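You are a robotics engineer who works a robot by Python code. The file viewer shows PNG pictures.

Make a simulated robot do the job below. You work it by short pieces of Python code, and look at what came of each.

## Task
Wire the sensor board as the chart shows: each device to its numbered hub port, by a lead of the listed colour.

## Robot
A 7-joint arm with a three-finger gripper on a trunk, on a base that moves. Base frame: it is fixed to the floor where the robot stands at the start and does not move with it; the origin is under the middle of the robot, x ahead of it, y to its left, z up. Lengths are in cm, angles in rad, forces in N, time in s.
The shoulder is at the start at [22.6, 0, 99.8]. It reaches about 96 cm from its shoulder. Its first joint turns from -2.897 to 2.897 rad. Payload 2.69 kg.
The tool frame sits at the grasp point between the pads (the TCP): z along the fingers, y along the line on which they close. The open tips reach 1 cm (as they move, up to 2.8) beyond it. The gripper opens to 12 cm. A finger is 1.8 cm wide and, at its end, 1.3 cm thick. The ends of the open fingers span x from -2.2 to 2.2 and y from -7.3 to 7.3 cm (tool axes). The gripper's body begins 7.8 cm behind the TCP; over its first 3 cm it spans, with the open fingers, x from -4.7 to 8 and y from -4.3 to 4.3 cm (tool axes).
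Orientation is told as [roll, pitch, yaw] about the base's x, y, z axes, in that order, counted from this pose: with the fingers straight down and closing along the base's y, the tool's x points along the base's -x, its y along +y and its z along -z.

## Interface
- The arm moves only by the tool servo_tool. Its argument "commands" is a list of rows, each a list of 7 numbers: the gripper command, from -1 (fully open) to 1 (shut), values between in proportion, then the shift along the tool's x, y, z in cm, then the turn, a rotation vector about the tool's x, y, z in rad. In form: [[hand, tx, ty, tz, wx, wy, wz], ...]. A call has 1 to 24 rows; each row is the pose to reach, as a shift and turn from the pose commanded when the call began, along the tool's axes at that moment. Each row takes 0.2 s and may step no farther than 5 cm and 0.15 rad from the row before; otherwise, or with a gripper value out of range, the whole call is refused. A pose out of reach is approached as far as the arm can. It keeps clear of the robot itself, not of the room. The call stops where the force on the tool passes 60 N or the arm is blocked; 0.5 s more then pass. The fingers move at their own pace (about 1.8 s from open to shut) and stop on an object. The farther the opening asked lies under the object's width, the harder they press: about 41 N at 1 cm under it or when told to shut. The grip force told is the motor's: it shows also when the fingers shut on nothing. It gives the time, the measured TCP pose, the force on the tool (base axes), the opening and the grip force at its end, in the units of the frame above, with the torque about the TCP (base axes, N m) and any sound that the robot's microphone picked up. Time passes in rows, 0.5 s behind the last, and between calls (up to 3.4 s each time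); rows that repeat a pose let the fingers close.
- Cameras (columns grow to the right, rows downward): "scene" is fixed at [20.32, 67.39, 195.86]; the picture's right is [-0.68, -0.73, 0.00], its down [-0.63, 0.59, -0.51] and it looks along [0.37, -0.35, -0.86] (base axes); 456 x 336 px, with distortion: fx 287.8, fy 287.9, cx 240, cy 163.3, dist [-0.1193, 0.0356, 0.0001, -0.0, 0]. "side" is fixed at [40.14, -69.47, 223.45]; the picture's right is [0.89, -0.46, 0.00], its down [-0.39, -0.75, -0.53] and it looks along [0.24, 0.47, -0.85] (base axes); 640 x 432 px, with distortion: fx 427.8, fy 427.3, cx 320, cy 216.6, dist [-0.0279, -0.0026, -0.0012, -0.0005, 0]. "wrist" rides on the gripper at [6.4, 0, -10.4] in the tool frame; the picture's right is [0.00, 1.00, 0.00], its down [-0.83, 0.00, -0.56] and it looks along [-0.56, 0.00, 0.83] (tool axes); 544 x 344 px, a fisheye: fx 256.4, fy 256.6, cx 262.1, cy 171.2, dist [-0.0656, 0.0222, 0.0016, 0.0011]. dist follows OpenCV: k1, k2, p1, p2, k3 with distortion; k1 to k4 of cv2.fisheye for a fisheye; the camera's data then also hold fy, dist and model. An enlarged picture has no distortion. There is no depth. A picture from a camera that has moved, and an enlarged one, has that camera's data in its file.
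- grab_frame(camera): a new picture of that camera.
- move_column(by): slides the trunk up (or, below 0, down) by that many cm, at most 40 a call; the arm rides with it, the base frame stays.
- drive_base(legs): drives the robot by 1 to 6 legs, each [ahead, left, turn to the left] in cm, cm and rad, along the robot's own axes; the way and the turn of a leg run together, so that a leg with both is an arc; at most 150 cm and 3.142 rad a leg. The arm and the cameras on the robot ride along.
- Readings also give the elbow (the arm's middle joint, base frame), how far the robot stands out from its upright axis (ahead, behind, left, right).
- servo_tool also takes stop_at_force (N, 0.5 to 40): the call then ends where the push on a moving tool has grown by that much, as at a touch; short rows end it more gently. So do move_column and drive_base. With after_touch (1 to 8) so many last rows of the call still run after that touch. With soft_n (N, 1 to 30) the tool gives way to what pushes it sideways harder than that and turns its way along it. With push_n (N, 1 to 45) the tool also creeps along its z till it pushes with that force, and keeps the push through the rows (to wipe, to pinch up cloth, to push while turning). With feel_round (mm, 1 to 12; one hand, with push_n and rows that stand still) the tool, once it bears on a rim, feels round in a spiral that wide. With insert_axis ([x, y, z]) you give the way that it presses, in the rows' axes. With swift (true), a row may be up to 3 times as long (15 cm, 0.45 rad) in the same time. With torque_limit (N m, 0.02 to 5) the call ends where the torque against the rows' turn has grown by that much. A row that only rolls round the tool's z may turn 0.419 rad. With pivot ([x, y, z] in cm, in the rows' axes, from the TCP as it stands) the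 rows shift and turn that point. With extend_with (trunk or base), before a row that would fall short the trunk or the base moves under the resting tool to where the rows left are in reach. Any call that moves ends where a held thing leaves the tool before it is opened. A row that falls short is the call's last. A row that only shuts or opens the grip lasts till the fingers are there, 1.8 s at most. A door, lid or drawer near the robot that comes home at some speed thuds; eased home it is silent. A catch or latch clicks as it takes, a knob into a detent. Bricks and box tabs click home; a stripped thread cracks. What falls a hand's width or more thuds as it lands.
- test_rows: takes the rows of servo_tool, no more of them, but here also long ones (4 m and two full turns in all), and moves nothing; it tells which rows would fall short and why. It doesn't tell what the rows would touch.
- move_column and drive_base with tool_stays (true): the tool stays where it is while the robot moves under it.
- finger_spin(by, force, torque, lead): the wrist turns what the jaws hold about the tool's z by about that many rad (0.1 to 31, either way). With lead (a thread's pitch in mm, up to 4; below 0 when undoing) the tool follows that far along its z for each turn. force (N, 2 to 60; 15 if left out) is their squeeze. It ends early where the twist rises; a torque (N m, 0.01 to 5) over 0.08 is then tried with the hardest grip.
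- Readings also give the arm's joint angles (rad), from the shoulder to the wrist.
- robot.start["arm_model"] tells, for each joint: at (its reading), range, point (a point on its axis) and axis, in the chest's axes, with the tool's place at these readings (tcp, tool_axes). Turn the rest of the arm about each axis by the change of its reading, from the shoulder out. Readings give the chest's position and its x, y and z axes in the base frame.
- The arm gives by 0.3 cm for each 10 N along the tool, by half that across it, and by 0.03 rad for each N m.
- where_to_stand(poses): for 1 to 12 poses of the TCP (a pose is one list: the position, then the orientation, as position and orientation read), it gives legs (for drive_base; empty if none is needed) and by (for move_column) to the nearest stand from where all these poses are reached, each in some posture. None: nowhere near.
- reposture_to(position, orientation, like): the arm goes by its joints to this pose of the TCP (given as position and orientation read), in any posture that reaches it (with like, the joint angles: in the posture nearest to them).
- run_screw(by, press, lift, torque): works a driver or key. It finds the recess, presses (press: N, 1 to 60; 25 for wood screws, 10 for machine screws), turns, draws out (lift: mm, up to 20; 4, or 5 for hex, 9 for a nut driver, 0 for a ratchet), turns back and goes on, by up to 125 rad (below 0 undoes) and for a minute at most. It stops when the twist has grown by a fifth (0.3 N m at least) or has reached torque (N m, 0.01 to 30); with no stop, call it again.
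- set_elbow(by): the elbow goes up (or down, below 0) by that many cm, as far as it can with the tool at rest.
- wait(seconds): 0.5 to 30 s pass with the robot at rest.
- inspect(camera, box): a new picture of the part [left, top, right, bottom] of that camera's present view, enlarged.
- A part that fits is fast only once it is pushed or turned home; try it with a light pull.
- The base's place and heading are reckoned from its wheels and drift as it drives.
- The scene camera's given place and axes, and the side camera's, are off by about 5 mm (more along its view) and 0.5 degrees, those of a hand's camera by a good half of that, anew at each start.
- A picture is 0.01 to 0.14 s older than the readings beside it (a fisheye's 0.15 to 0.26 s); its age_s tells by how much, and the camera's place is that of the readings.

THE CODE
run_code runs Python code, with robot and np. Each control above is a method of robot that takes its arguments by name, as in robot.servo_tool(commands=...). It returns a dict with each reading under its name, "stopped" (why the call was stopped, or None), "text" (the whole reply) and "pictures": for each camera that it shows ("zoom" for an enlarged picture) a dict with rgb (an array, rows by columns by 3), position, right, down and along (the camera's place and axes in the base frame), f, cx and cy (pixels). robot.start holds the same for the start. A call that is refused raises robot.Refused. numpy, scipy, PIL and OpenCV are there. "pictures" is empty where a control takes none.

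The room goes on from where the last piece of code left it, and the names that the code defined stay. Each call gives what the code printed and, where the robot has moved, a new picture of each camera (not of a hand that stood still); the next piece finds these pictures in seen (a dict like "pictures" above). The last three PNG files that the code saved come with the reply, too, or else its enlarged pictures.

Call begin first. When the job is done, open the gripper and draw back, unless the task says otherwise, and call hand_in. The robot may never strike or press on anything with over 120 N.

Request:
begin()

```text
The code runs in /workdir/runs/start0.
t: 0.0
position: [24.39, 42.53, 114.86]
orientation: [0.0, -0.002, -0.001]
force: [0.1, -0.9, 0.5]
torque: [-0.02, 0.01, -0.01]
finger_gap: 11.98
gripper_force: 0.1
joint angles: [-0.579, 2.157, -1.082, 1.506, -0.948, 2.011, -0.763]
elbow: [45.42, 18.52, 121.04]
trunk travel left (down, up): [-57.5, 3.8]
robot x, y, heading: [0.03, 0.07, -0.006]
stands out: [52.5, 30.6, 50.7, 30.6]
chest position: [12.59, -0.02, 99.74]
chest axes: [[1.0, 0.0, 0.0], [0.0, 1.0, 0.0], [0.0, 0.0, 1.0]]
at 0 s; pictures: scene, wrist, side
```

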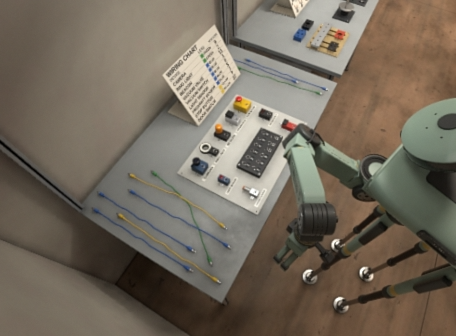

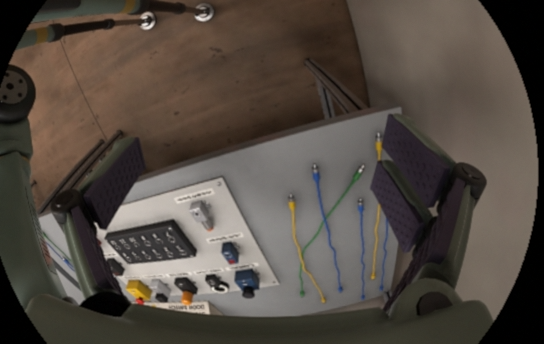

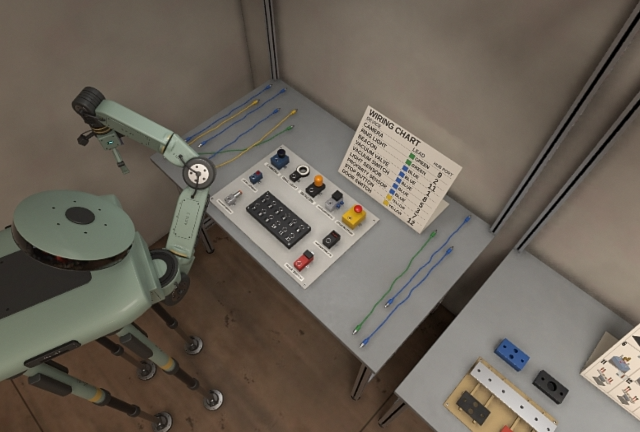

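```python
print(robot.start.keys())
print({k:v for k,v in robot.start.items() if k not in ('pictures',)})
from PIL import Image
r=robot.inspect(camera='side',box=[335,95,475,240]); 
Image.fromarray(r['pictures']['zoom']['rgb']).save('a.png')
print({k:v for k,v in r['pictures']['zoom'].items() if k!='rgb'}, r['pictures']['zoom']['rgb'].shape)
r=robot.inspect(camera='side',box=[205,135,385,295]); 
Image.fromarray(r['pictures']['zoom']['rgb']).save('b.png')
r=robot.inspect(camera='scene',box=[170,85,310,220]); 
Image.fromarray(r['pictures']['zoom']['rgb']).save('c.png')
```

```text
dict_keys(['stopped', 'text', 't', 'position', 'orientation', 'force', 'torque', 'finger_gap', 'gripper_force', 'joint angles', 'elbow', 'trunk travel left (down, up)', 'robot x, y, heading', 'stands out', 'chest position', 'chest axes', 'pictures', 'arm_model'])
{'stopped': None, 'text': 't: 0.0\nposition: [24.39, 42.53, 114.86]\norientation: [0.0, -0.002, -0.001]\nforce: [0.1, -0.9, 0.5]\ntorque: [-0.02, 0.01, -0.01]\nfinger_gap: 11.98\ngripper_force: 0.1\njoint angles: [-0.579, 2.157, -1.082, 1.506, -0.948, 2.011, -0.763]\nelbow: [45.42, 18.52, 121.04]\ntrunk travel left (down, up): [-57.5, 3.8]\nrobot x, y, heading: [0.03, 0.07, -0.006]\nstands out: [52.5, 30.6, 50.7, 30.6]\nchest position: [12.59, -0.02, 99.74]\nchest axes: [[1.0, 0.0, 0.0], [0.0, 1.0, 0.0], [0.0, 0.0, 1.0]]', 't': 0.0, 'position': [24.39, 42.53, 114.86], 'orientation': [0.0, -0.002, -0.001], 'force': [0.1, -0.9, 0.5], 'torque': [-0.02, 0.01, -0.01], 'finger_gap': 11.98, 'gripper_force': 0.1, 'joint angles': [-0.579, 2.157, -1.082, 1.506, -0.948, 2.011, -0.763], 'elbow': [45.42, 18.52, 121.04], 'trunk travel left (down, up)': [-57.5, 3.8], 'robot x, y, heading': [0.03, 0.07, -0.006], 'stands out': [52.5, 30.6, 50.7, 30.6],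 'chest position': [12.59, -0.02, 99.74], 'chest axes': [[1.0, 0.0, 0.0], [0.0, 1.0, 0.0], [0.0, 0.0, 1.0]], 'arm_model': {'at': [-0.57893, 2.15758, -1.0828, 1.50639, -0.94841, 2.00992, -0.76253], 'range': [[-2.86234, 2.86234], [-1.15192, 2.16421], [-2.56563, 2.56563], [0.03491, 2.56563], [-2.86234, 2.86234], [-2.00713, 2.00713], [-3.00197, 3.00197]], 'point': [[10.0, 0.0, 10.0], [10.0, 0.0, 0.0], [17.53, 4.92, 5.98], [32.62, 18.51, 21.31], [27.7, 27.18, 28.07], [11.69, 42.49, 38.48], [11.68, 42.49, 31.48]], 'axis': [[0.0, 0.0, -1.0], [0.5471, -0.8371, 0.0], [0.6971, 0.4556, 0.5536], [-0.1528, -0.66, 0.7355], [-0.6542, 0.6254, 0.4253], [-0.6909, -0.723, 0.0003], [-0.0003, -0.0002, -1.0]], 'slides': [False, False, False, False, False, False, False], 'tcp': [11.68, 42.49, 14.94], 'tool_axes': [[-1.0, 0.0002, 0.0003], [0.0002, 1.0, -0.0002], [-0.0003, -0.0002, -1.0]]}}
{'position': array([ 40.14, -69.47, 223.45]), 'right': array([ 0.8891, -0.4576,  0.    ]), 'down': array([-0.3876, -0.7532, -0.5315]), 'along': array([ 0.2432,  0.4726, -0.8471]), 'f': 1275.4, 'cx': 65.0, 'cy': 364.7, 'age_s': 0.047} (435, 640, 3)
at 0 s; pictures: a.png, b.png, c.png
```

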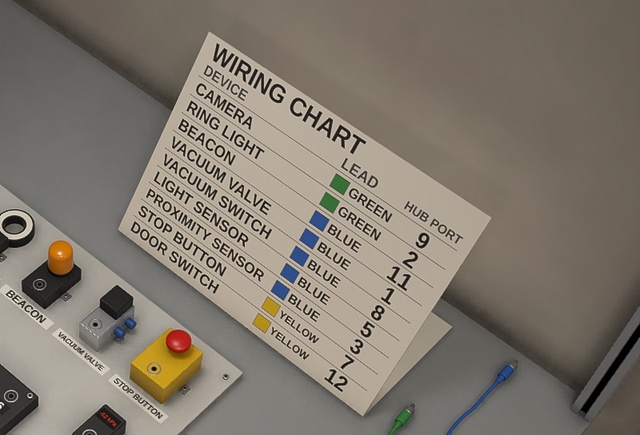

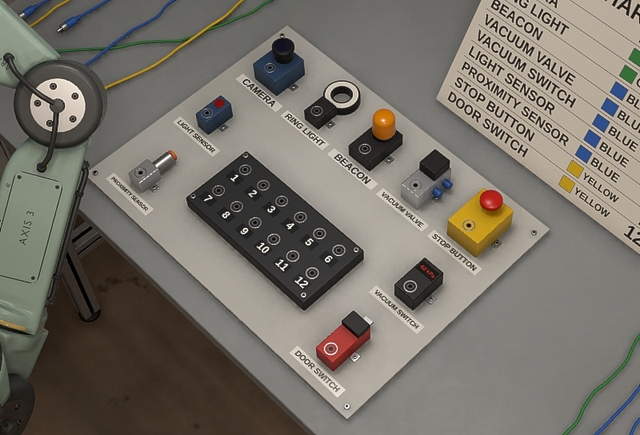

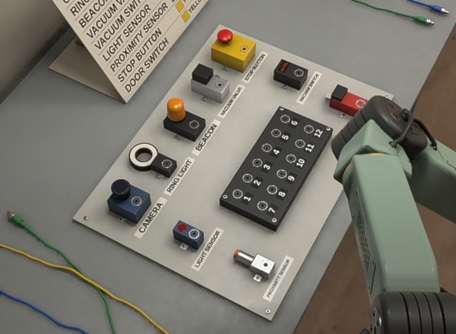

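```python
def zoom(cam,box,name):
    r=robot.inspect(camera=cam,box=box); p=r['pictures']['zoom']
    Image.fromarray(p['rgb']).save(name); return p
z1=zoom('side',[165,75,315,185],'a.png')
z2=zoom('side',[335,205,485,355],'b.png')
z3=zoom('scene',[80,160,245,295],'c.png')
```

```text
at 0 s; pictures: a.png, b.png, c.png
```

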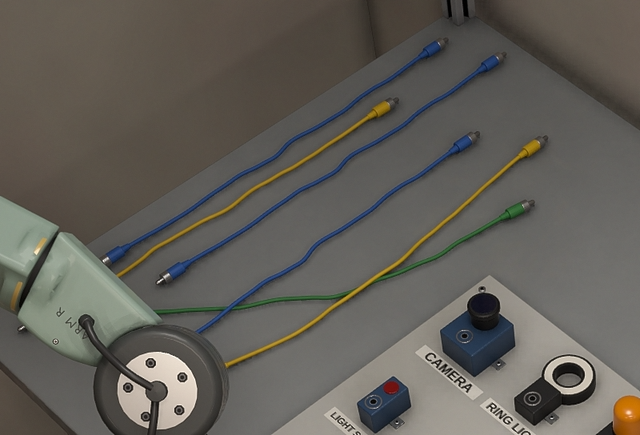

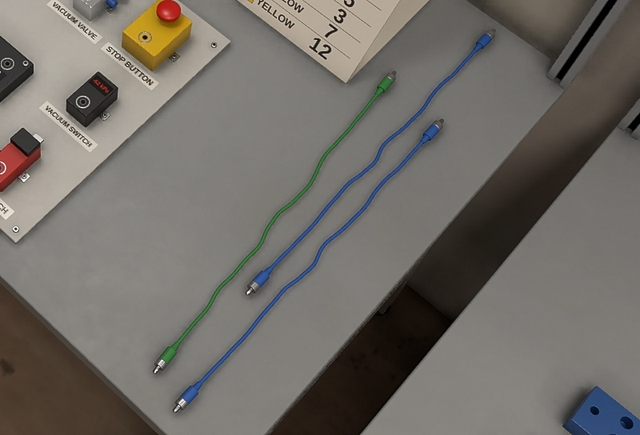

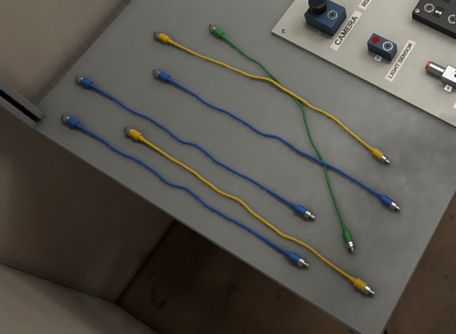

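```python
z4=zoom('wrist',[270,120,410,230],'a.png')
z5=zoom('side',[335,295,405,355],'b.png')
z6=zoom('side',[240,185,315,255],'c.png')
```

```text
at 0 s; pictures: a.png, b.png, c.png
```

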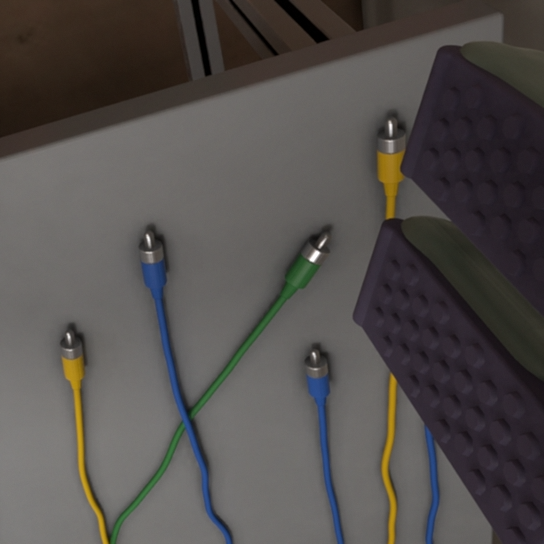

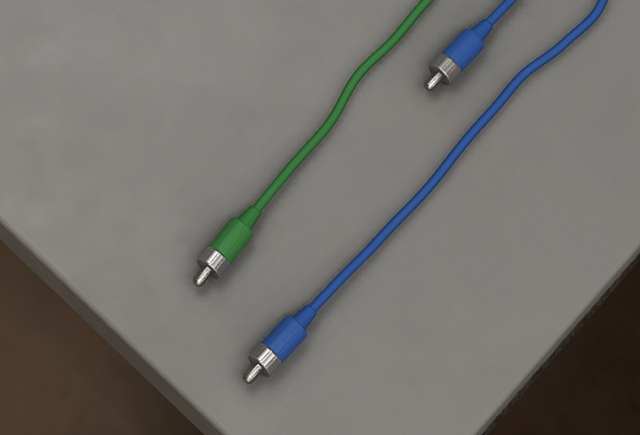

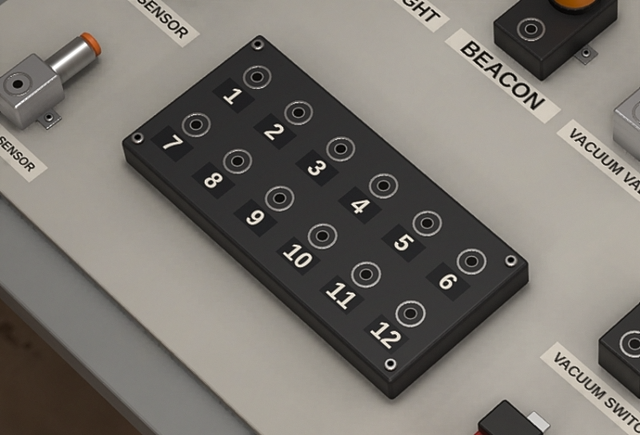

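```python
import time, cv2
from scipy.spatial.transform import Rotation as Rot
np.set_printoptions(precision=3,suppress=True,linewidth=160)
R0=np.diag([-1.,1,-1])
def ori2R(o): return Rot.from_euler('xyz',o).as_matrix()@R0
def R2ori(R): return Rot.from_matrix(R@R0).as_euler('xyz')
for c,p in robot.start['pictures'].items(): print(c,{k:v for k,v in p.items() if k!='rgb'})
def camR(p):
    M=np.array([p['right'],p['down'],p['along']]).T
    u,s,vt=np.linalg.svd(M); return u@vt
def ray(p,uv):
    uv=np.array(uv,float).reshape(-1,1,2)
    K=np.array([[p['f'],0,p['cx']],[0,p.get('fy',p['f']),p['cy']],[0,0,1]])
    if 'dist' in p and p['dist'] is not None:
        if 'fish' in str(p.get('model','')): n=cv2.fisheye.undistortPoints(uv,K,np.array(p['dist'],float))
        else: n=cv2.undistortPoints(uv,K,np.array(p['dist'],float))
    else: n=cv2.undistortPoints(uv,K,None)
    n=n.reshape(-1,2); d=np.c_[n,np.ones(len(n))]@camR(p).T
    d/=np.linalg.norm(d,axis=1)[:,None]
    return d[0] if len(d)==1 else d
def proj(p,X):
    X=np.array(X,float).reshape(-1,3); c=(X-np.array(p['position']))@camR(p)
    K=np.array([[p['f'],0,p['cx']],[0,p.get('fy',p['f']),p['cy']],[0,0,1]])
    if 'dist' in p and p['dist'] is not None:
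        if 'fish' in str(p.get('model','')): u=cv2.fisheye.projectPoints(c.reshape(-1,1,3),np.zeros(3),np.zeros(3),K,np.array(p['dist'],float))[0]
        else: u=cv2.projectPoints(c,np.zeros(3),np.zeros(3),K,np.array(p['dist'],float))[0]
    else: u=cv2.projectPoints(c,np.zeros(3),np.zeros(3),K,None)[0]
    u=u.reshape(-1,2); return u[0] if len(u)==1 else u
def onz(p,uv,z):
    d=ray(p,uv); o=np.array(p['position'])
    return o+d*((z-o[2])/d[...,2])[...,None]
def tri(obs):
    A=np.zeros((3,3)); b=np.zeros(3)
    for p,uv in obs:
        d=ray(p,uv); M=np.eye(3)-np.outer(d,d); A+=M; b+=M@np.array(p['position'])
    X=np.linalg.solve(A,b)
    return X,[round(float(np.linalg.norm(np.cross(X-np.array(p['position']),ray(p,uv)))),3) for p,uv in obs]
zb=zoom('side',[205,135,385,295],'a.png'); zc=zoom('scene',[170,85,310,220],'b.png')
for n,a,b in [('1',(245,169),(238,193)),('6',(339,250),(286,119)),('7',(219,190),(263,206)),('12',(312,273),(309,129)),('cam',(269,68),(135,201)),('door',(330,349),(359,104)),('prox',(141,175),(265,266)),('stop',(468,225),(246,49)),('corner',(289,36),(86,218)),('corner2',(95,173),(268,312))]:
    print(n,tri([(zb,a),(zc,b)]))
for n,a,b in [('y',(532,146),(162,38)),('g',(517,210),(218,32)),('b',(174,271),(301,211))]:
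    print(n,tri([(z1,a),(z3,b)]))
```

```text
scene {'position': array([ 20.32,  67.39, 195.86]), 'right': array([-0.685, -0.729,  0.   ]), 'down': array([-0.627,  0.589, -0.511]), 'along': array([ 0.372, -0.35 , -0.86 ]), 'f': 287.8, 'cx': 240.0, 'cy': 163.3, 'fy': 287.9, 'dist': array([-0.119,  0.036,  0.   , -0.   ,  0.   ]), 'model': 'radial', 'age_s': 0.042}
wrist {'position': array([ 17.84,  42.59, 125.21]), 'right': array([-0.004,  1.   , -0.001]), 'down': array([0.831, 0.003, 0.556]), 'along': array([ 0.556,  0.001, -0.831]), 'f': 256.4, 'cx': 262.1, 'cy': 171.2, 'fy': 256.6, 'dist': array([-0.066,  0.022,  0.002,  0.001]), 'model': 'fisheye', 'age_s': 0.228}
side {'position': array([ 40.14, -69.47, 223.45]), 'right': array([ 0.889, -0.458,  0.   ]), 'down': array([-0.388, -0.753, -0.531]), 'along': array([ 0.243,  0.473, -0.847]), 'f': 427.8, 'cx': 320.0, 'cy': 216.6, 'fy': 427.3, 'dist': array([-0.028, -0.003, -0.001, -0.001,  0.   ]), 'model': 'radial', 'age_s': 0.047}
1 (array([65.114, 22.54 , 89.2  ]), [0.306, 0.306])
6 (array([70.962,  4.617, 88.976]), [0.137, 0.137])
7 (array([60.421, 21.067, 88.926]), [0.204, 0.204])
12 (array([66.304,  3.111, 88.932]), [0.231, 0.231])
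cam (array([75.559, 37.1  , 90.171]), [0.515, 0.515])
door (array([63.662, -8.096, 89.033]), [0.329, 0.329])
prox (array([51.892, 28.767, 88.544]), [0.412, 0.412])
stop (array([87.655, -0.851, 90.814]), [0.069, 0.069])
corner (array([81.542, 44.562, 86.044]), [0.025, 0.025])
corner2 (array([46.293, 33.535, 86.547]), [0.376, 0.376])
y (array([94.835, 61.916, 86.683]), [0.498, 0.498])
g (array([89.034, 53.706, 86.59 ]), [0.378, 0.378])
b (array([52.535, 62.68 , 86.449]), [0.57, 0.57])
at 0 s; pictures: a.png, b.png
```

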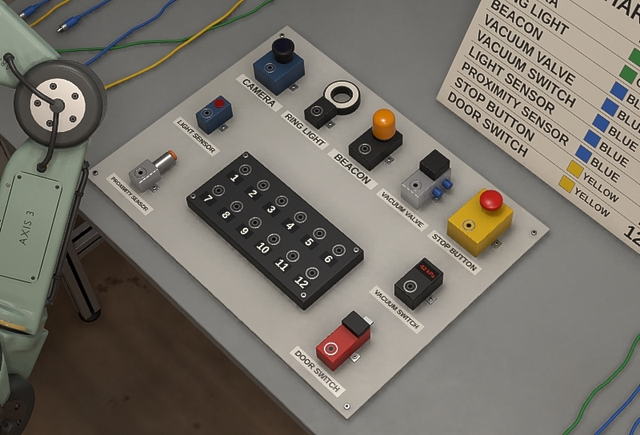

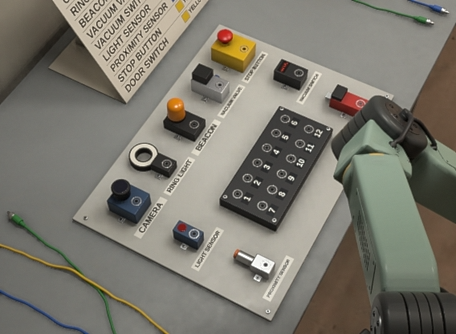

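```python
S=robot.grab_frame(camera='side')['pictures']['side']
def ortho(p,z,x0,x1,y0,y1,s=6):
    xs=np.arange(x1,x0,-1/s); ys=np.arange(y1,y0,-1/s)
    X,Y=np.meshgrid(xs,ys,indexing='ij')
    uv=proj(p,np.c_[X.ravel(),Y.ravel(),np.full(X.size,z)]).reshape(*X.shape,2).astype(np.float32)
    im=cv2.remap(p['rgb'],uv[...,0],uv[...,1],cv2.INTER_CUBIC)
    for x in range(int(np.ceil(x0/10))*10,int(x1),10):
        r=int((x1-x)*s); cv2.line(im,(0,r),(im.shape[1],r),(255,255,255),1); cv2.putText(im,str(x),(2,r-2),0,0.45,(255,255,0),1)
    for y in range(int(np.ceil(y0/10))*10,int(y1),10):
        c=int((y1-y)*s); cv2.line(im,(c,0),(c,im.shape[0]),(255,255,255),1); cv2.putText(im,str(y),(c+2,12),0,0.45,(255,255,0),1)
    return im
Image.fromarray(ortho(S,86.3,20,135,-65,95,6)).save('a.png')
g1=zoom('side',[65,80,165,185],'b.png')
g2=zoom('scene',[260,195,350,280],'c.png')
```

```text
at 0 s; pictures: a.png, b.png, c.png
```

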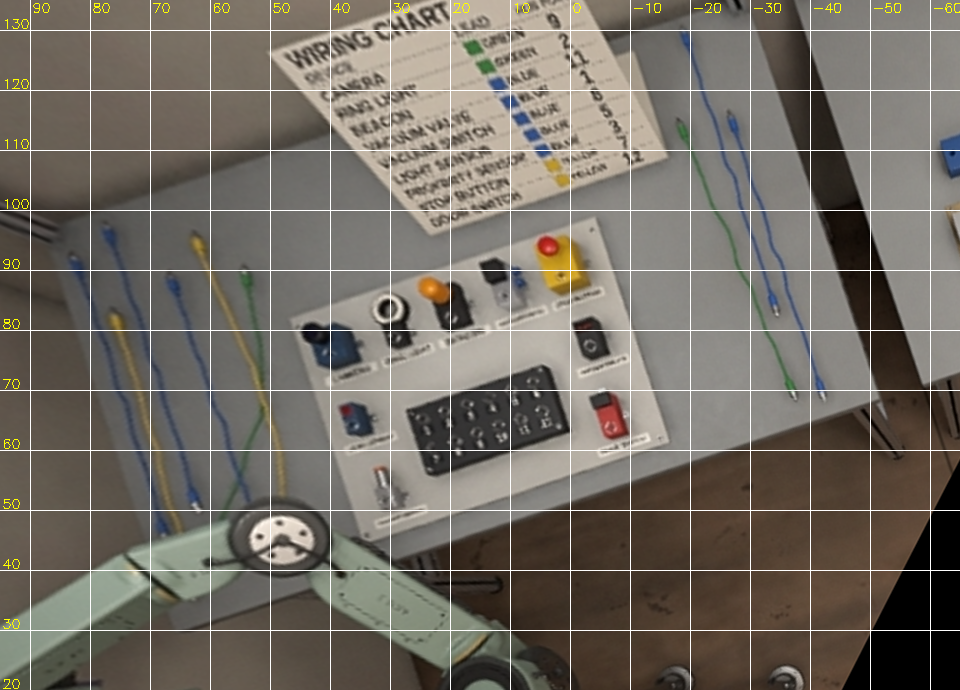

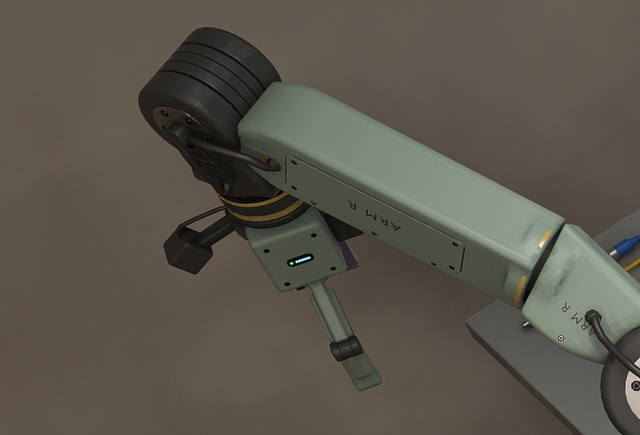

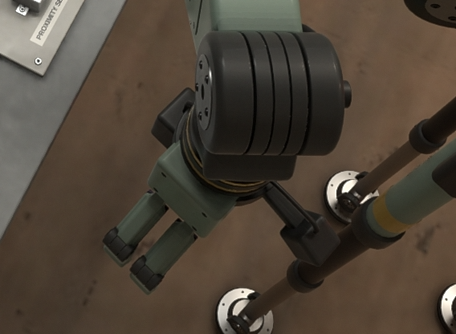

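```python
AL=0.316
U=np.array([np.cos(AL),np.sin(AL),0]); V=np.array([-np.sin(AL),np.cos(AL),0]); Z=np.array([0,0,1.])
ST={'r':robot.start,'g':-1.0}
def upd(r):
    if 'position' in r: ST['r']=r
    return r
def pose():
    r=ST['r']; return np.array(r['position'],float),ori2R(r['orientation'])
def brief(r):
    print('t',r.get('t'),'pos',r.get('position'),'ori',r.get('orientation'),'F',r.get('force'),'T',r.get('torque'),'gap',r.get('finger_gap'),'gf',r.get('gripper_force'),'stop',r.get('stopped'))
def servo(rows,**k):
    rows=[[float(x) for x in r] for r in rows]
    r=robot.servo_tool(commands=rows,**k); ST['g']=rows[-1][0]; return upd(r)
def gap2g(w): return float(np.clip(1-2*w/12.,-1,1))
def grip(g,n=2):
    return servo([[g,0,0,0,0,0,0]]*n)
r=grip(gap2g(1.2),3); print(r['text'])
Image.fromarray(r['pictures']['wrist']['rgb']).resize((1088,688),Image.BICUBIC).save('a.png')
g1=zoom('wrist',[180,80,345,250],'b.png')
g2=zoom('scene',[260,215,335,285],'c.png')
```

```text
t: 1.9
position: [24.38, 42.54, 114.86]
orientation: [0.0, -0.002, -0.001]
force: [0.1, -0.8, -0.7]
mean force: [-0.23, 0.1, -0.12]
torque: [0.01, 0.01, -0.02]
finger_gap: 1.25
gripper_force: 0.0
joint angles: [-0.579, 2.157, -1.082, 1.506, -0.949, 2.009, -0.763]
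elbow: [45.42, 18.52, 121.04]
joints allow a turn about the tool's z of: [3.665, -2.094]
trunk travel left (down, up): [-57.5, 3.8]
robot x, y, heading: [0.03, 0.07, -0.006]
stands out: [52.5, 30.6, 47.7, 30.6]
chest position: [12.59, -0.02, 99.74]
chest axes: [[1.0, 0.0, 0.0], [0.0, 1.0, 0.0], [0.0, 0.0, 1.0]]
Traceback (most recent call last):
  File "code6", line 18, in <module>
    Image.fromarray(r['pictures']['wrist']['rgb']).resize((1088,688),Image.BICUBIC).save('a.png')
                    ~~~~~~~~~~~~~^^^^^^^^^
KeyError: 'wrist'
at 2 s; pictures: scene, wrist, side
```

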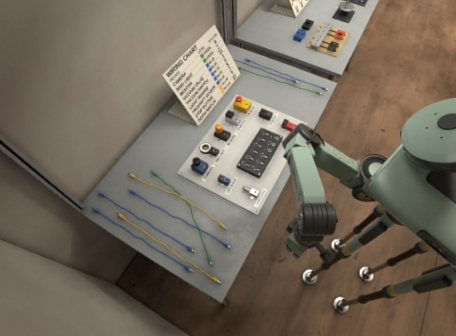

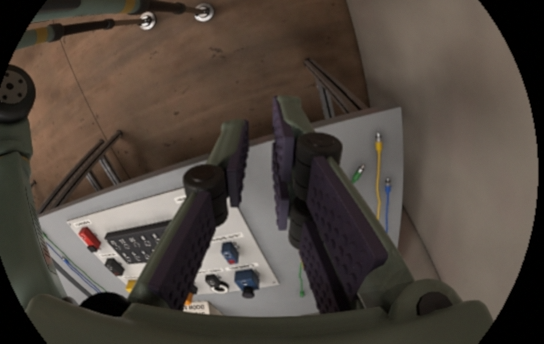

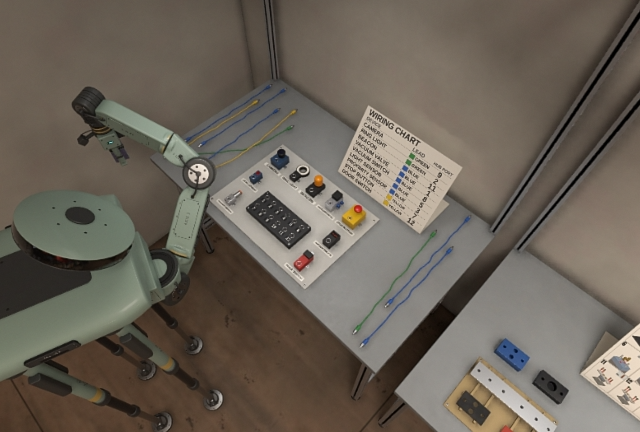

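```python
AM=robot.start['arm_model']
def fk(q,chest=None,cax=None):
    if chest is None: chest=np.array(ST['r']['chest position']); cax=np.array(ST['r']['chest axes']).T
    T=np.eye(4); pts=[]; axs=[]
    for i in range(7):
        a=np.array(AM['axis'][i]); a=a/np.linalg.norm(a); p=np.array(AM['point'][i])
        pts.append(T[:3,:3]@p+T[:3,3]); axs.append(T[:3,:3]@a)
        Rm=Rot.from_rotvec(a*(q[i]-AM['at'][i])).as_matrix()
        M=np.eye(4); M[:3,:3]=Rm; M[:3,3]=p-Rm@p; T=T@M
    tcp=T[:3,:3]@np.array(AM['tcp'])+T[:3,3]; R=T[:3,:3]@np.array(AM['tool_axes']).T
    return cax@tcp+chest, cax@R, np.array(pts)@cax.T+chest, np.array(axs)@cax.T
def plan_rows(p0,Ra,p1,Rb,g,step=4.0,astep=0.12,pivot=None,nmin=1):
    dR=Rot.from_matrix(Ra.T@Rb).as_rotvec(); d=Ra.T@(p1-p0)
    n=int(max(nmin,np.ceil(np.linalg.norm(d)/step),np.ceil(np.linalg.norm(dR)/astep)))
    return [[g,*(d*k/n),*(dR*k/n)] for k in range(1,n+1)]
def goto(p1,Rb=None,g=None,step=4.0,astep=0.12,fix=0,**k):
    if g is None: g=ST['g']
    p1=np.array(p1,float)
    if Rb is None: Rb=pose()[1]
    while True:
        p0,Ra=pose()
        rows=plan_rows(p0,Ra,p1,Rb,g,step,astep)
        r=servo(rows[:24],**k)
        if r['stopped']: print('STOP',r['stopped']); return r
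        if len(rows)<=24: break
    for i in range(fix):
        p0,Ra=pose()
        if np.linalg.norm(p0-p1)<0.025 and Rot.from_matrix(Ra.T@Rb).magnitude()<0.003: break
        r=servo(plan_rows(p0,Ra,p1,Rb,g,step,astep),**k)
        if r['stopped']: print('STOP',r['stopped']); return r
    p0,Ra=pose()
    e=np.linalg.norm(p0-p1); ea=Rot.from_matrix(Ra.T@Rb).magnitude()
    if e>0.5 or ea>0.03: print('SHORT',e,ea,r['text'][:300])
    return r
print(fk(ST['r']['joint angles'])[:3])
print(fk([0]*7))
g1=zoom('wrist',[180,80,345,250],'b.png')
g2=zoom('side',[80,115,150,175],'c.png')
```

```text
(array([ 24.259,  42.498, 114.696]), array([[-1.   , -0.   , -0.002],
       [-0.   ,  1.   ,  0.001],
       [ 0.002,  0.001, -1.   ]]), array([[ 22.59 ,  -0.02 , 109.74 ],
       [ 22.59 ,  -0.02 ,  99.74 ],
       [ 30.123,   4.902, 105.715],
       [ 45.219,  18.496, 121.035],
       [ 40.304,  27.163, 127.803],
       [ 24.302,  42.467, 138.236],
       [ 24.282,  42.476, 131.236]]))
(array([22.587, -0.027,  4.209]), array([[-1.,  0.,  0.],
       [ 0.,  1., -0.],
       [-0., -0., -1.]]), array([[ 22.59 ,  -0.02 , 109.74 ],
       [ 22.59 ,  -0.02 ,  99.74 ],
       [ 22.589,  -0.021,  88.939],
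       [ 26.12 ,  -0.023,  63.741],
       [ 22.59 ,  -0.024,  52.225],
       [ 22.588,  -0.022,  27.749],
       [ 22.582,  -0.027,  20.749]]), array([[ 0.,  0., -1.],
       [-0., -1.,  0.],
       [-0., -0., -1.],
       [-0., -1.,  0.],
       [-0., -0., -1.],
       [-0., -1.,  0.],
       [ 0., -0., -1.]]))
at 2 s; pictures: b.png, c.png
```

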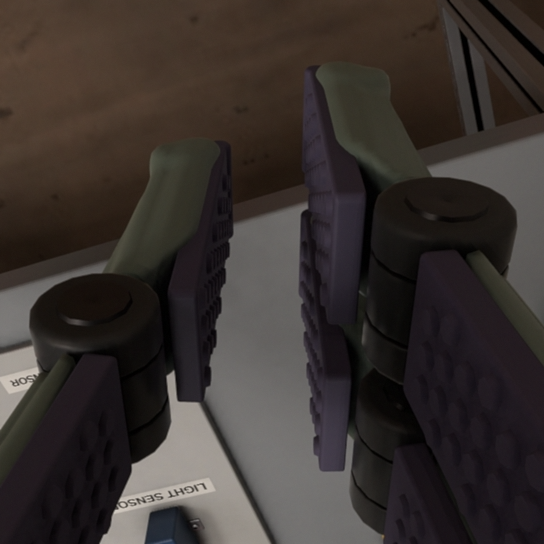

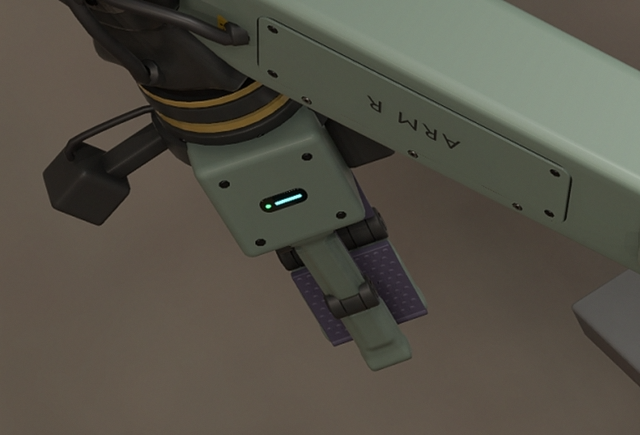

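```python
def Rdown(yaw): return ori2R([0,0,yaw])
p0,Ra=pose()
rows=plan_rows(p0,Ra,np.array([58,10,116.]),Rdown(0),ST['g'])
print(robot.test_rows(commands=[[float(x) for x in r] for r in rows])['text'])
r=goto([58,10,116],Rdown(0)); print(r['text'])
```

```text
every row is in reach
t: 4.9
position: [58.11, 10.17, 115.59]
orientation: [0.013, -0.001, 0.002]
force: [-0.4, -0.6, -0.1]
torque: [0.0, 0.04, -0.02]
finger_gap: 1.25
gripper_force: 0.1
joint angles: [0.794, 2.155, -0.951, 1.651, -0.852, 2.014, -1.922]
elbow: [44.92, -18.51, 121.27]
joints allow a turn about the tool's z of: [0.0, 0.0]
trunk travel left (down, up): [-57.5, 3.8]
robot x, y, heading: [0.03, 0.07, -0.006]
stands out: [62.9, 30.6, 30.6, 30.6]
chest position: [12.52, -0.03, 99.73]
chest axes: [[1.0, 0.0, 0.0001], [0.0, 1.0, 0.0], [-0.0001, 0.0, 1.0]]
at 5 s; pictures: scene, wrist, side
```

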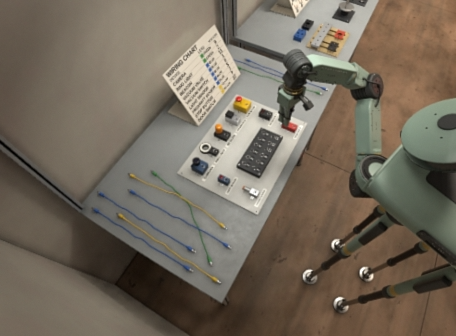

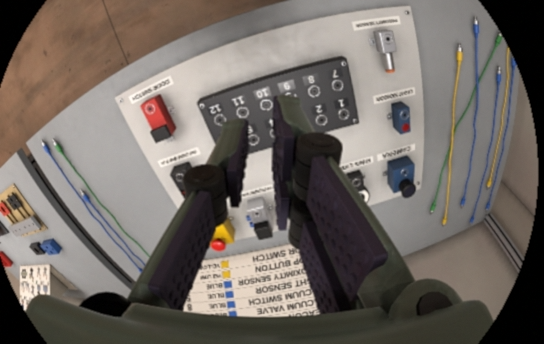

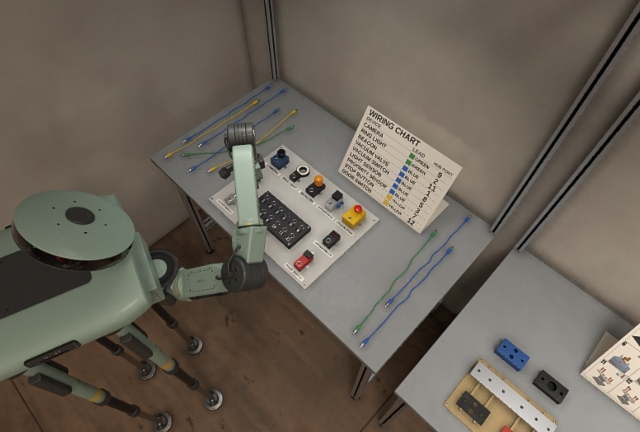

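```python
r=goto([58,10,113],Rdown(0)); 
r=upd(robot.move_column(by=3.0)); brief(r)
r=upd(robot.drive_base(legs=[[0,0,0.322],[6,0,0]])); print(r['text'])
```

```text
t 6.5 pos [57.85, 9.96, 116.03] ori [-0.011, 0.002, 0.0] F [0.0, 0.8, 0.5] T [0.01, 0.01, 0.01] gap 1.25 gf 0.1 stop None
t: 8.8
position: [56.99, 30.34, 116.09]
orientation: [-0.013, 0.002, 0.334]
force: [0.6, -0.5, 0.2]
torque: [0.01, -0.02, -0.01]
finger_gap: 1.25
gripper_force: 0.1
joint angles: [0.813, 2.136, -0.974, 1.723, -0.862, 1.983, -1.906]
elbow: [54.29, -1.64, 123.32]
trunk travel left (down, up): [-60.2, 1.1]
robot x, y, heading: [5.74, 1.88, 0.335]
stands out: [62.7, 30.6, 30.6, 30.6]
chest position: [17.36, 6.0, 102.48]
chest axes: [[0.9454, 0.3258, -0.0004], [-0.3258, 0.9454, 0.0], [0.0004, 0.0001, 1.0]]
at 9 s; pictures: scene, wrist, side
```

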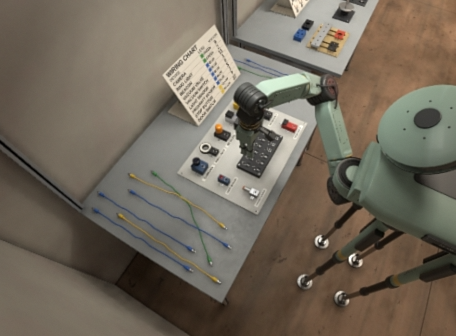

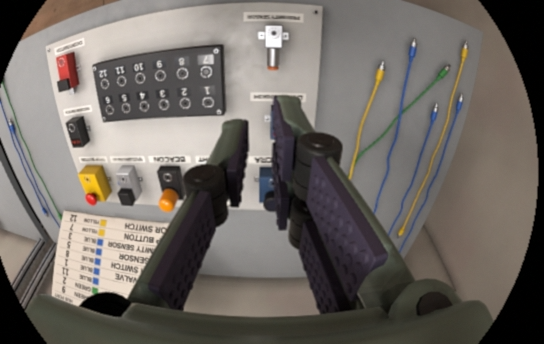

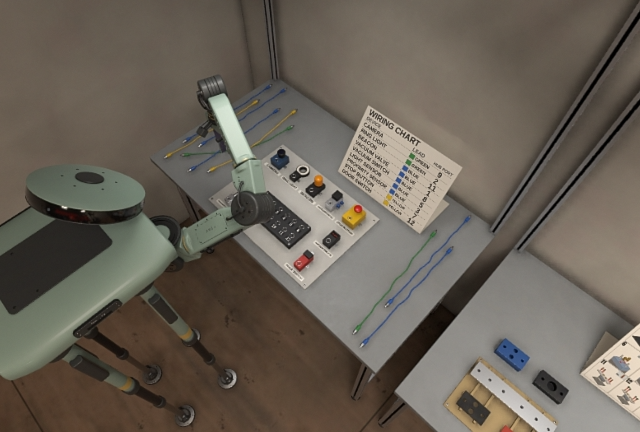

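```python
def P(u,v,z): return U*u+V*v+Z*z
def TF(X):
    X=np.array(X,float); return np.stack([X@U,X@V,X[...,2]],-1)
def RD(yaw=0): return Rdown(AL+yaw)
def wr():
    p=robot.grab_frame(camera='wrist')['pictures']['wrist']; p['tcp']=pose(); return p
def wz(box,name=None):
    p=robot.inspect(camera='wrist',box=[int(round(b)) for b in box])['pictures']['zoom']; p['tcp']=pose()
    if name: Image.fromarray(p['rgb']).save(name)
    return p
r=goto(P(72,-8,102),RD(0),g=-1,fix=1); print(r['text'])
r=upd(robot.wait(seconds=0.5)); brief(r)
w=wr(); print({k:v for k,v in w.items() if k!='rgb'})
uv=proj(w,P(66.5,-8,89)); print(uv)
z=wz([uv[0]-110,uv[1]-70,uv[0]+110,uv[1]+70],'a.png'); print({k:v for k,v in z.items() if k!='rgb'},z['rgb'].shape)
uv=proj(w,P(68.9,-6.3,89));z=wz([uv[0]-30,uv[1]-30,uv[0]+30,uv[1]+30],'b.png'); print({k:v for k,v in z.items() if k!='rgb'},z['rgb'].shape)
```

```text
t: 10.9
position: [70.95, 14.66, 102.04]
orientation: [0.0, 0.0, 0.317]
force: [-0.2, 0.1, 0.4]
torque: [-0.01, -0.02, 0.01]
finger_gap: 11.97
gripper_force: 0.1
joint angles: [1.18, 1.874, -1.194, 1.815, -1.173, 1.843, -2.379]
elbow: [51.91, -14.08, 114.41]
joints allow a turn about the tool's z of: [1.396, -0.698]
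trunk travel left (down, up): [-60.2, 1.1]
robot x, y, heading: [5.77, 1.89, 0.335]
stands out: [71.1, 30.6, 30.6, 37.3]
chest position: [17.38, 6.0, 102.44]
chest axes: [[0.9454, 0.3258, -0.0001], [-0.3258, 0.9454, 0.0001], [0.0001, -0.0001, 1.0]]
t 11.4 pos [70.93, 14.68, 102.06] ori [-0.003, -0.003, 0.316] F [-0.6, -0.3, -0.2] T [0.01, 0.02, 0.0] gap 11.97 gf 0.0 stop None
{'position': array([ 64.67,  12.79, 112.47]), 'right': array([-0.316,  0.949, -0.004]), 'down': array([0.786, 0.265, 0.558]), 'along': array([ 0.531,  0.173, -0.83 ]), 'f': 256.4, 'cx': 262.1, 'cy': 171.2, 'fy': 256.6, 'dist': array([-0.066,  0.022,  0.002,  0.001]), 'model': 'fisheye', 'age_s': 0.217, 'tcp': (array([ 70.93,  14.68, 102.06]), array([[-0.95 , -0.311,  0.004],
       [-0.311,  0.95 , -0.002],
       [-0.003, -0.003, -1.   ]]))}
[262.522  33.288]
Traceback (most recent call last):
  File "code10", line 15, in <module>
    z=wz([uv[0]-110,uv[1]-70,uv[0]+110,uv[1]+70],'a.png'); print({k:v for k,v in z.items() if k!='rgb'},z['rgb'].shape)
  File "code10", line 8, in wz
    p=robot.inspect(camera='wrist',box=[int(round(b)) for b in box])['pictures']['zoom']; p['tcp']=pose()
      ~~~~~~~~~~~~~^^^^^^^^^^^^^^^^^^^^^^^^^^^^^^^^^^^^^^^^^^^^^^^^^
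Refused: -37 is not a number from 0 to 344
at 11 s; pictures: scene, wrist, side
```

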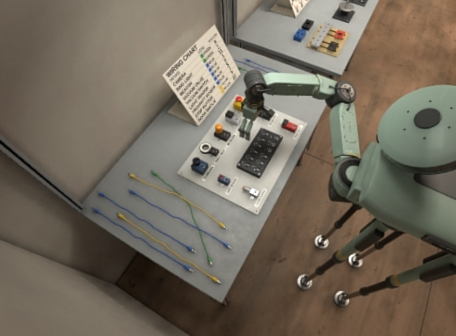

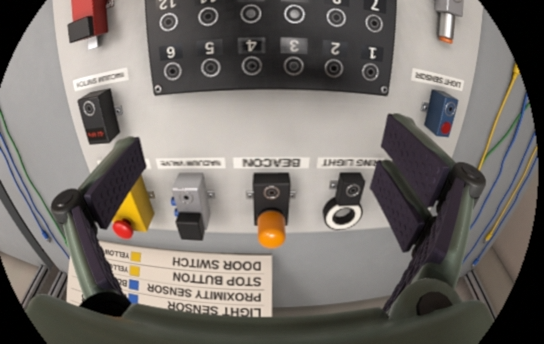

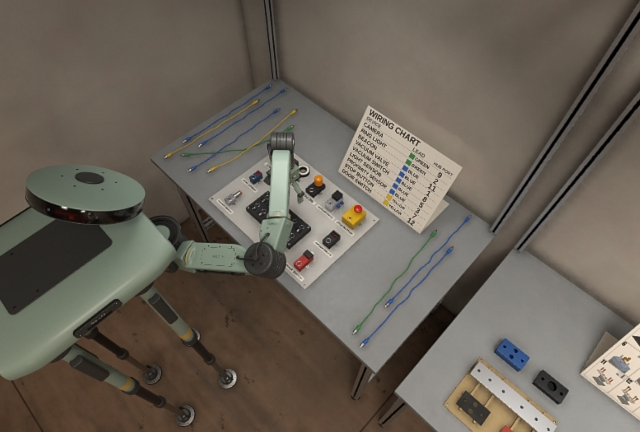

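```python
SZ={'wrist':(544,344),'side':(640,432),'scene':(456,336)}
def zat(base,X,half,name=None,cam='wrist',asp=1.0):
    uv=proj(base,X); d=np.linalg.norm(np.array(X)-base['position']); h=max(half/d*base['f'],12)
    W,H=SZ[cam]
    b=[np.clip(uv[0]-h*asp,0,W),np.clip(uv[1]-h,0,H),np.clip(uv[0]+h*asp,0,W),np.clip(uv[1]+h,0,H)]
    p=robot.inspect(camera=cam,box=[int(round(x)) for x in b])['pictures']['zoom']; p['tcp']=pose()
    if name: Image.fromarray(p['rgb']).save(name)
    return p
z=zat(w,P(69.3,-6.3,89),3,'a.png'); print({k:v for k,v in z.items() if k!='rgb'},z['rgb'].shape)
z=zat(w,P(83,-8,89),5,'b.png'); print({k:v for k,v in z.items() if k!='rgb'},z['rgb'].shape)
z=zat(w,P(83,2,89),5,'c.png'); print({k:v for k,v in z.items() if k!='rgb'},z['rgb'].shape)
```

```text
{'position': array([ 64.67,  12.79, 112.47]), 'right': array([-0.316,  0.949, -0.004]), 'down': array([0.786, 0.265, 0.558]), 'along': array([ 0.531,  0.173, -0.83 ]), 'f': 1642.4, 'cx': 130.2, 'cy': 1050.3, 'age_s': 0.217, 'tcp': (array([ 70.93,  14.68, 102.06]), array([[-0.95 , -0.311,  0.004],
       [-0.311,  0.95 , -0.002],
       [-0.003, -0.003, -1.   ]]))} (544, 544, 3)
{'position': array([ 64.67,  12.79, 112.47]), 'right': array([-0.316,  0.949, -0.004]), 'down': array([0.786, 0.265, 0.558]), 'along': array([ 0.531,  0.173, -0.83 ]), 'f': 1543.4, 'cx': 275.9, 'cy': 190.7, 'age_s': 0.217, 'tcp': (array([ 70.93,  14.68, 102.06]), array([[-0.95 , -0.311,  0.004],
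       [-0.311,  0.95 , -0.002],
       [-0.003, -0.003, -1.   ]]))} (544, 544, 3)
{'position': array([ 64.67,  12.79, 112.47]), 'right': array([-0.316,  0.949, -0.004]), 'down': array([0.786, 0.265, 0.558]), 'along': array([ 0.531,  0.173, -0.83 ]), 'f': 1413.6, 'cx': -234.3, 'cy': 187.4, 'age_s': 0.217, 'tcp': (array([ 70.93,  14.68, 102.06]), array([[-0.95 , -0.311,  0.004],
       [-0.311,  0.95 , -0.002],
       [-0.003, -0.003, -1.   ]]))} (544, 544, 3)
at 11 s; pictures: a.png, b.png, c.png
```

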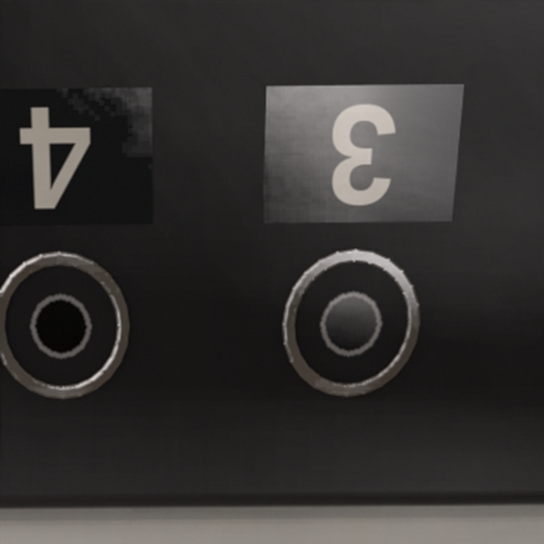

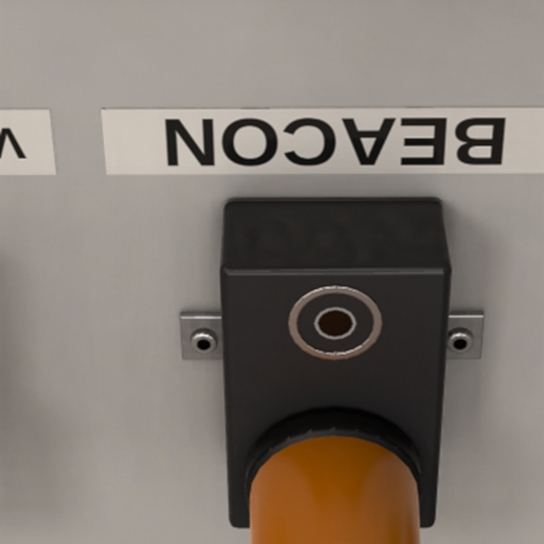

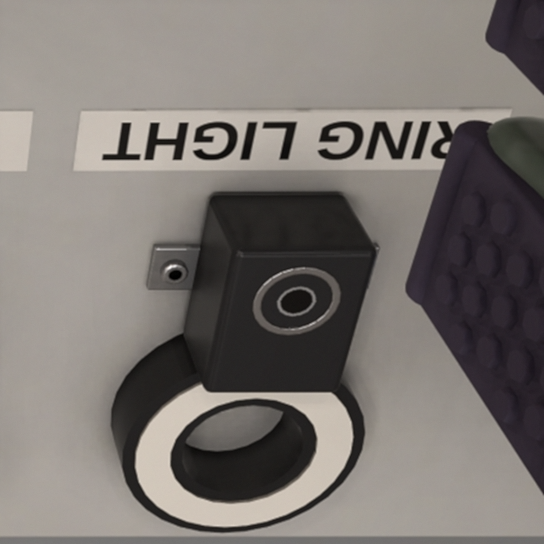

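```python
from scipy import ndimage as ndi, optimize as opt
SOCK={}
for i in range(6):
    SOCK[str(i+1)]=P(69.1,1.2-3.78*i,89); SOCK[str(i+7)]=P(64.2,1.2-3.78*i,89)
SOCK.update(camera=P(83.2,11.8,90),ring=P(83.2,2,89),beacon=P(83.2,-8,89),valve=P(83.2,-18,89.3),stop=P(83.2,-28,90.5),light=P(70.5,11.3,89),vac=P(70.5,-27.7,89),prox=P(58.3,11.2,88.6),door=P(58.2,-27.5,89))
def rect(p,C,half,s=50,ax=None):
    # top view: up = +u, left = +v
    a,b=(U,V) if ax is None else ax
    n=int(2*half*s); g=half-(np.arange(n)+.5)/s
    A,B=np.meshgrid(g,g,indexing='ij'); X=C+A[...,None]*a+B[...,None]*b
    uv=proj(p,X.reshape(-1,3)).reshape(n,n,2).astype(np.float32)
    return cv2.remap(p['rgb'],uv[...,0],uv[...,1],cv2.INTER_LINEAR),X
def ringfind(p,C,half=2.2,s=50,search=1.25):
    im,X=rect(p,C,half,s); g=cv2.GaussianBlur(np.log(im.astype(np.float32).mean(2)+15),(0,0),1.0)
    gx=cv2.Sobel(g,cv2.CV_32F,1,0); gy=cv2.Sobel(g,cv2.CV_32F,0,1); m=np.hypot(gx,gy)+1e-6
    wgt=np.minimum(m,0.5)
    c2=((gx**2-gy**2)/m**2*wgt).astype(np.float32); s2=(2*gx*gy/m**2*wgt).astype(np.float32)
    k=int(1.0*s); yy,xx=np.mgrid[-k:k+1,-k:k+1]; rr=np.hypot(xx,yy)+1e-6; rc=rr/s
    msk=(((rc>0.27)&(rc<0.46))*2.0+((rc>0.68)&(rc<0.95))*1.0)
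    sc=cv2.filter2D(c2,-1,((xx**2-yy**2)/rr**2*msk).astype(np.float32))+cv2.filter2D(s2,-1,(2*xx*yy/rr**2*msk).astype(np.float32))
    n=im.shape[0]; Y,Xx=np.mgrid[:n,:n]; sc[np.hypot(Y-n/2,Xx-n/2)>search*s]=-1e9
    iy,ix=np.unravel_index(sc.argmax(),sc.shape)
    th=np.linspace(0,2*np.pi,72,endpoint=False); rad=np.arange(0.24,0.48,0.01)*s
    def cost(c):
        prof=ndi.map_coordinates(g,[c[1]+np.outer(rad,np.sin(th)),c[0]+np.outer(rad,np.cos(th))],order=1)
        d=np.diff(prof,axis=0); return -(d.mean(1)**2).sum()
    o=opt.minimize(cost,[ix,iy],method='Nelder-Mead',options=dict(xatol=0.02,fatol=1e-9,initial_simplex=np.array([[ix,iy],[ix+1.5,iy],[ix,iy+1.5]],float)))
    cx,cy=o.x; Xc=C+(half-(cy+.5)/s)*U+(half-(cx+.5)/s)*V
    im=im.copy(); cv2.drawMarker(im,(int(round(cx)),int(round(cy))),(255,0,0),0,10,1); cv2.circle(im,(int(round(cx)),int(round(cy))),int(0.5*s),(0,255,0),1)
    return Xc,float(sc.max()),im
def sheet(ims,labels=None,cols=6,name='a.png'):
    h=max(i.shape[0] for i in ims); wd=max(i.shape[1] for i in ims); rows=(len(ims)+cols-1)//cols
    out=np.zeros((rows*h,min(cols,len(ims))*wd,3),np.uint8)
    for k,i in enumerate(ims):
        i=np.ascontiguousarray(i).copy()
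        if labels: cv2.putText(i,str(labels[k]),(3,14),0,0.5,(255,255,0),1)
        out[(k//cols)*h:(k//cols)*h+i.shape[0],(k%cols)*wd:(k%cols)*wd+i.shape[1]]=i
    Image.fromarray(out).save(name)
def visible(w,X,m=18):
    uv=proj(w,X); c=(np.array(X)-w['position'])@camR(w)
    return c[2]>0.45*np.linalg.norm(c) and m<uv[0]<544-m and m<uv[1]<300
OBS=[]
def survey(names=None,search=1.25,name='a.png',half=2.2):
    w=wr(); ims=[];lab=[]; out=[]
    for n in (names or SOCK):
        X=SOCK[n]
        if not visible(w,X): continue
        z=zat(w,X,2.6); Xc,sc,im=ringfind(z,X,half=half,search=search)
        out.append(dict(n=n,X=Xc,sc=sc,o=np.array(z['position']),Rc=camR(z),d=camR(z).T@((Xc-z['position'])/np.linalg.norm(Xc-z['position'])),tcp=pose(),q=ST['r']['joint angles']))
        ims.append(im); lab.append('%s %.0f'%(n,sc))
    if name: sheet(ims,lab,name=name)
    return out
t0=time.time(); o=survey(); print(time.time()-t0)
for x in o: print(x['n'],TF(x['X']),round(x['sc']))
```

```text
15.982977628707886
1 [69.463  2.6   89.   ] 802
7 [64.403  2.523 89.   ] 1530
2 [69.521 -1.255 89.   ] 1182
3 [69.583 -5.103 89.   ] 1477
4 [69.639 -8.946 89.   ] 1946
5 [ 69.695 -12.785  89.   ] 2130
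6 [ 69.75  -16.622  89.   ] 2230
12 [ 64.701 -16.697  89.   ] 2334
camera [82.218 11.586 90.   ] 285
ring [83.722  2.974 89.   ] 588
beacon [82.315 -8.072 89.   ] 572
valve [ 82.928 -17.529  89.3  ] 228
stop [ 82.161 -27.616  90.5  ] 418
light [70.507 11.53  89.   ] 366
vac [ 69.461 -28.507  89.   ] 546
at 11 s; pictures: a.png
```

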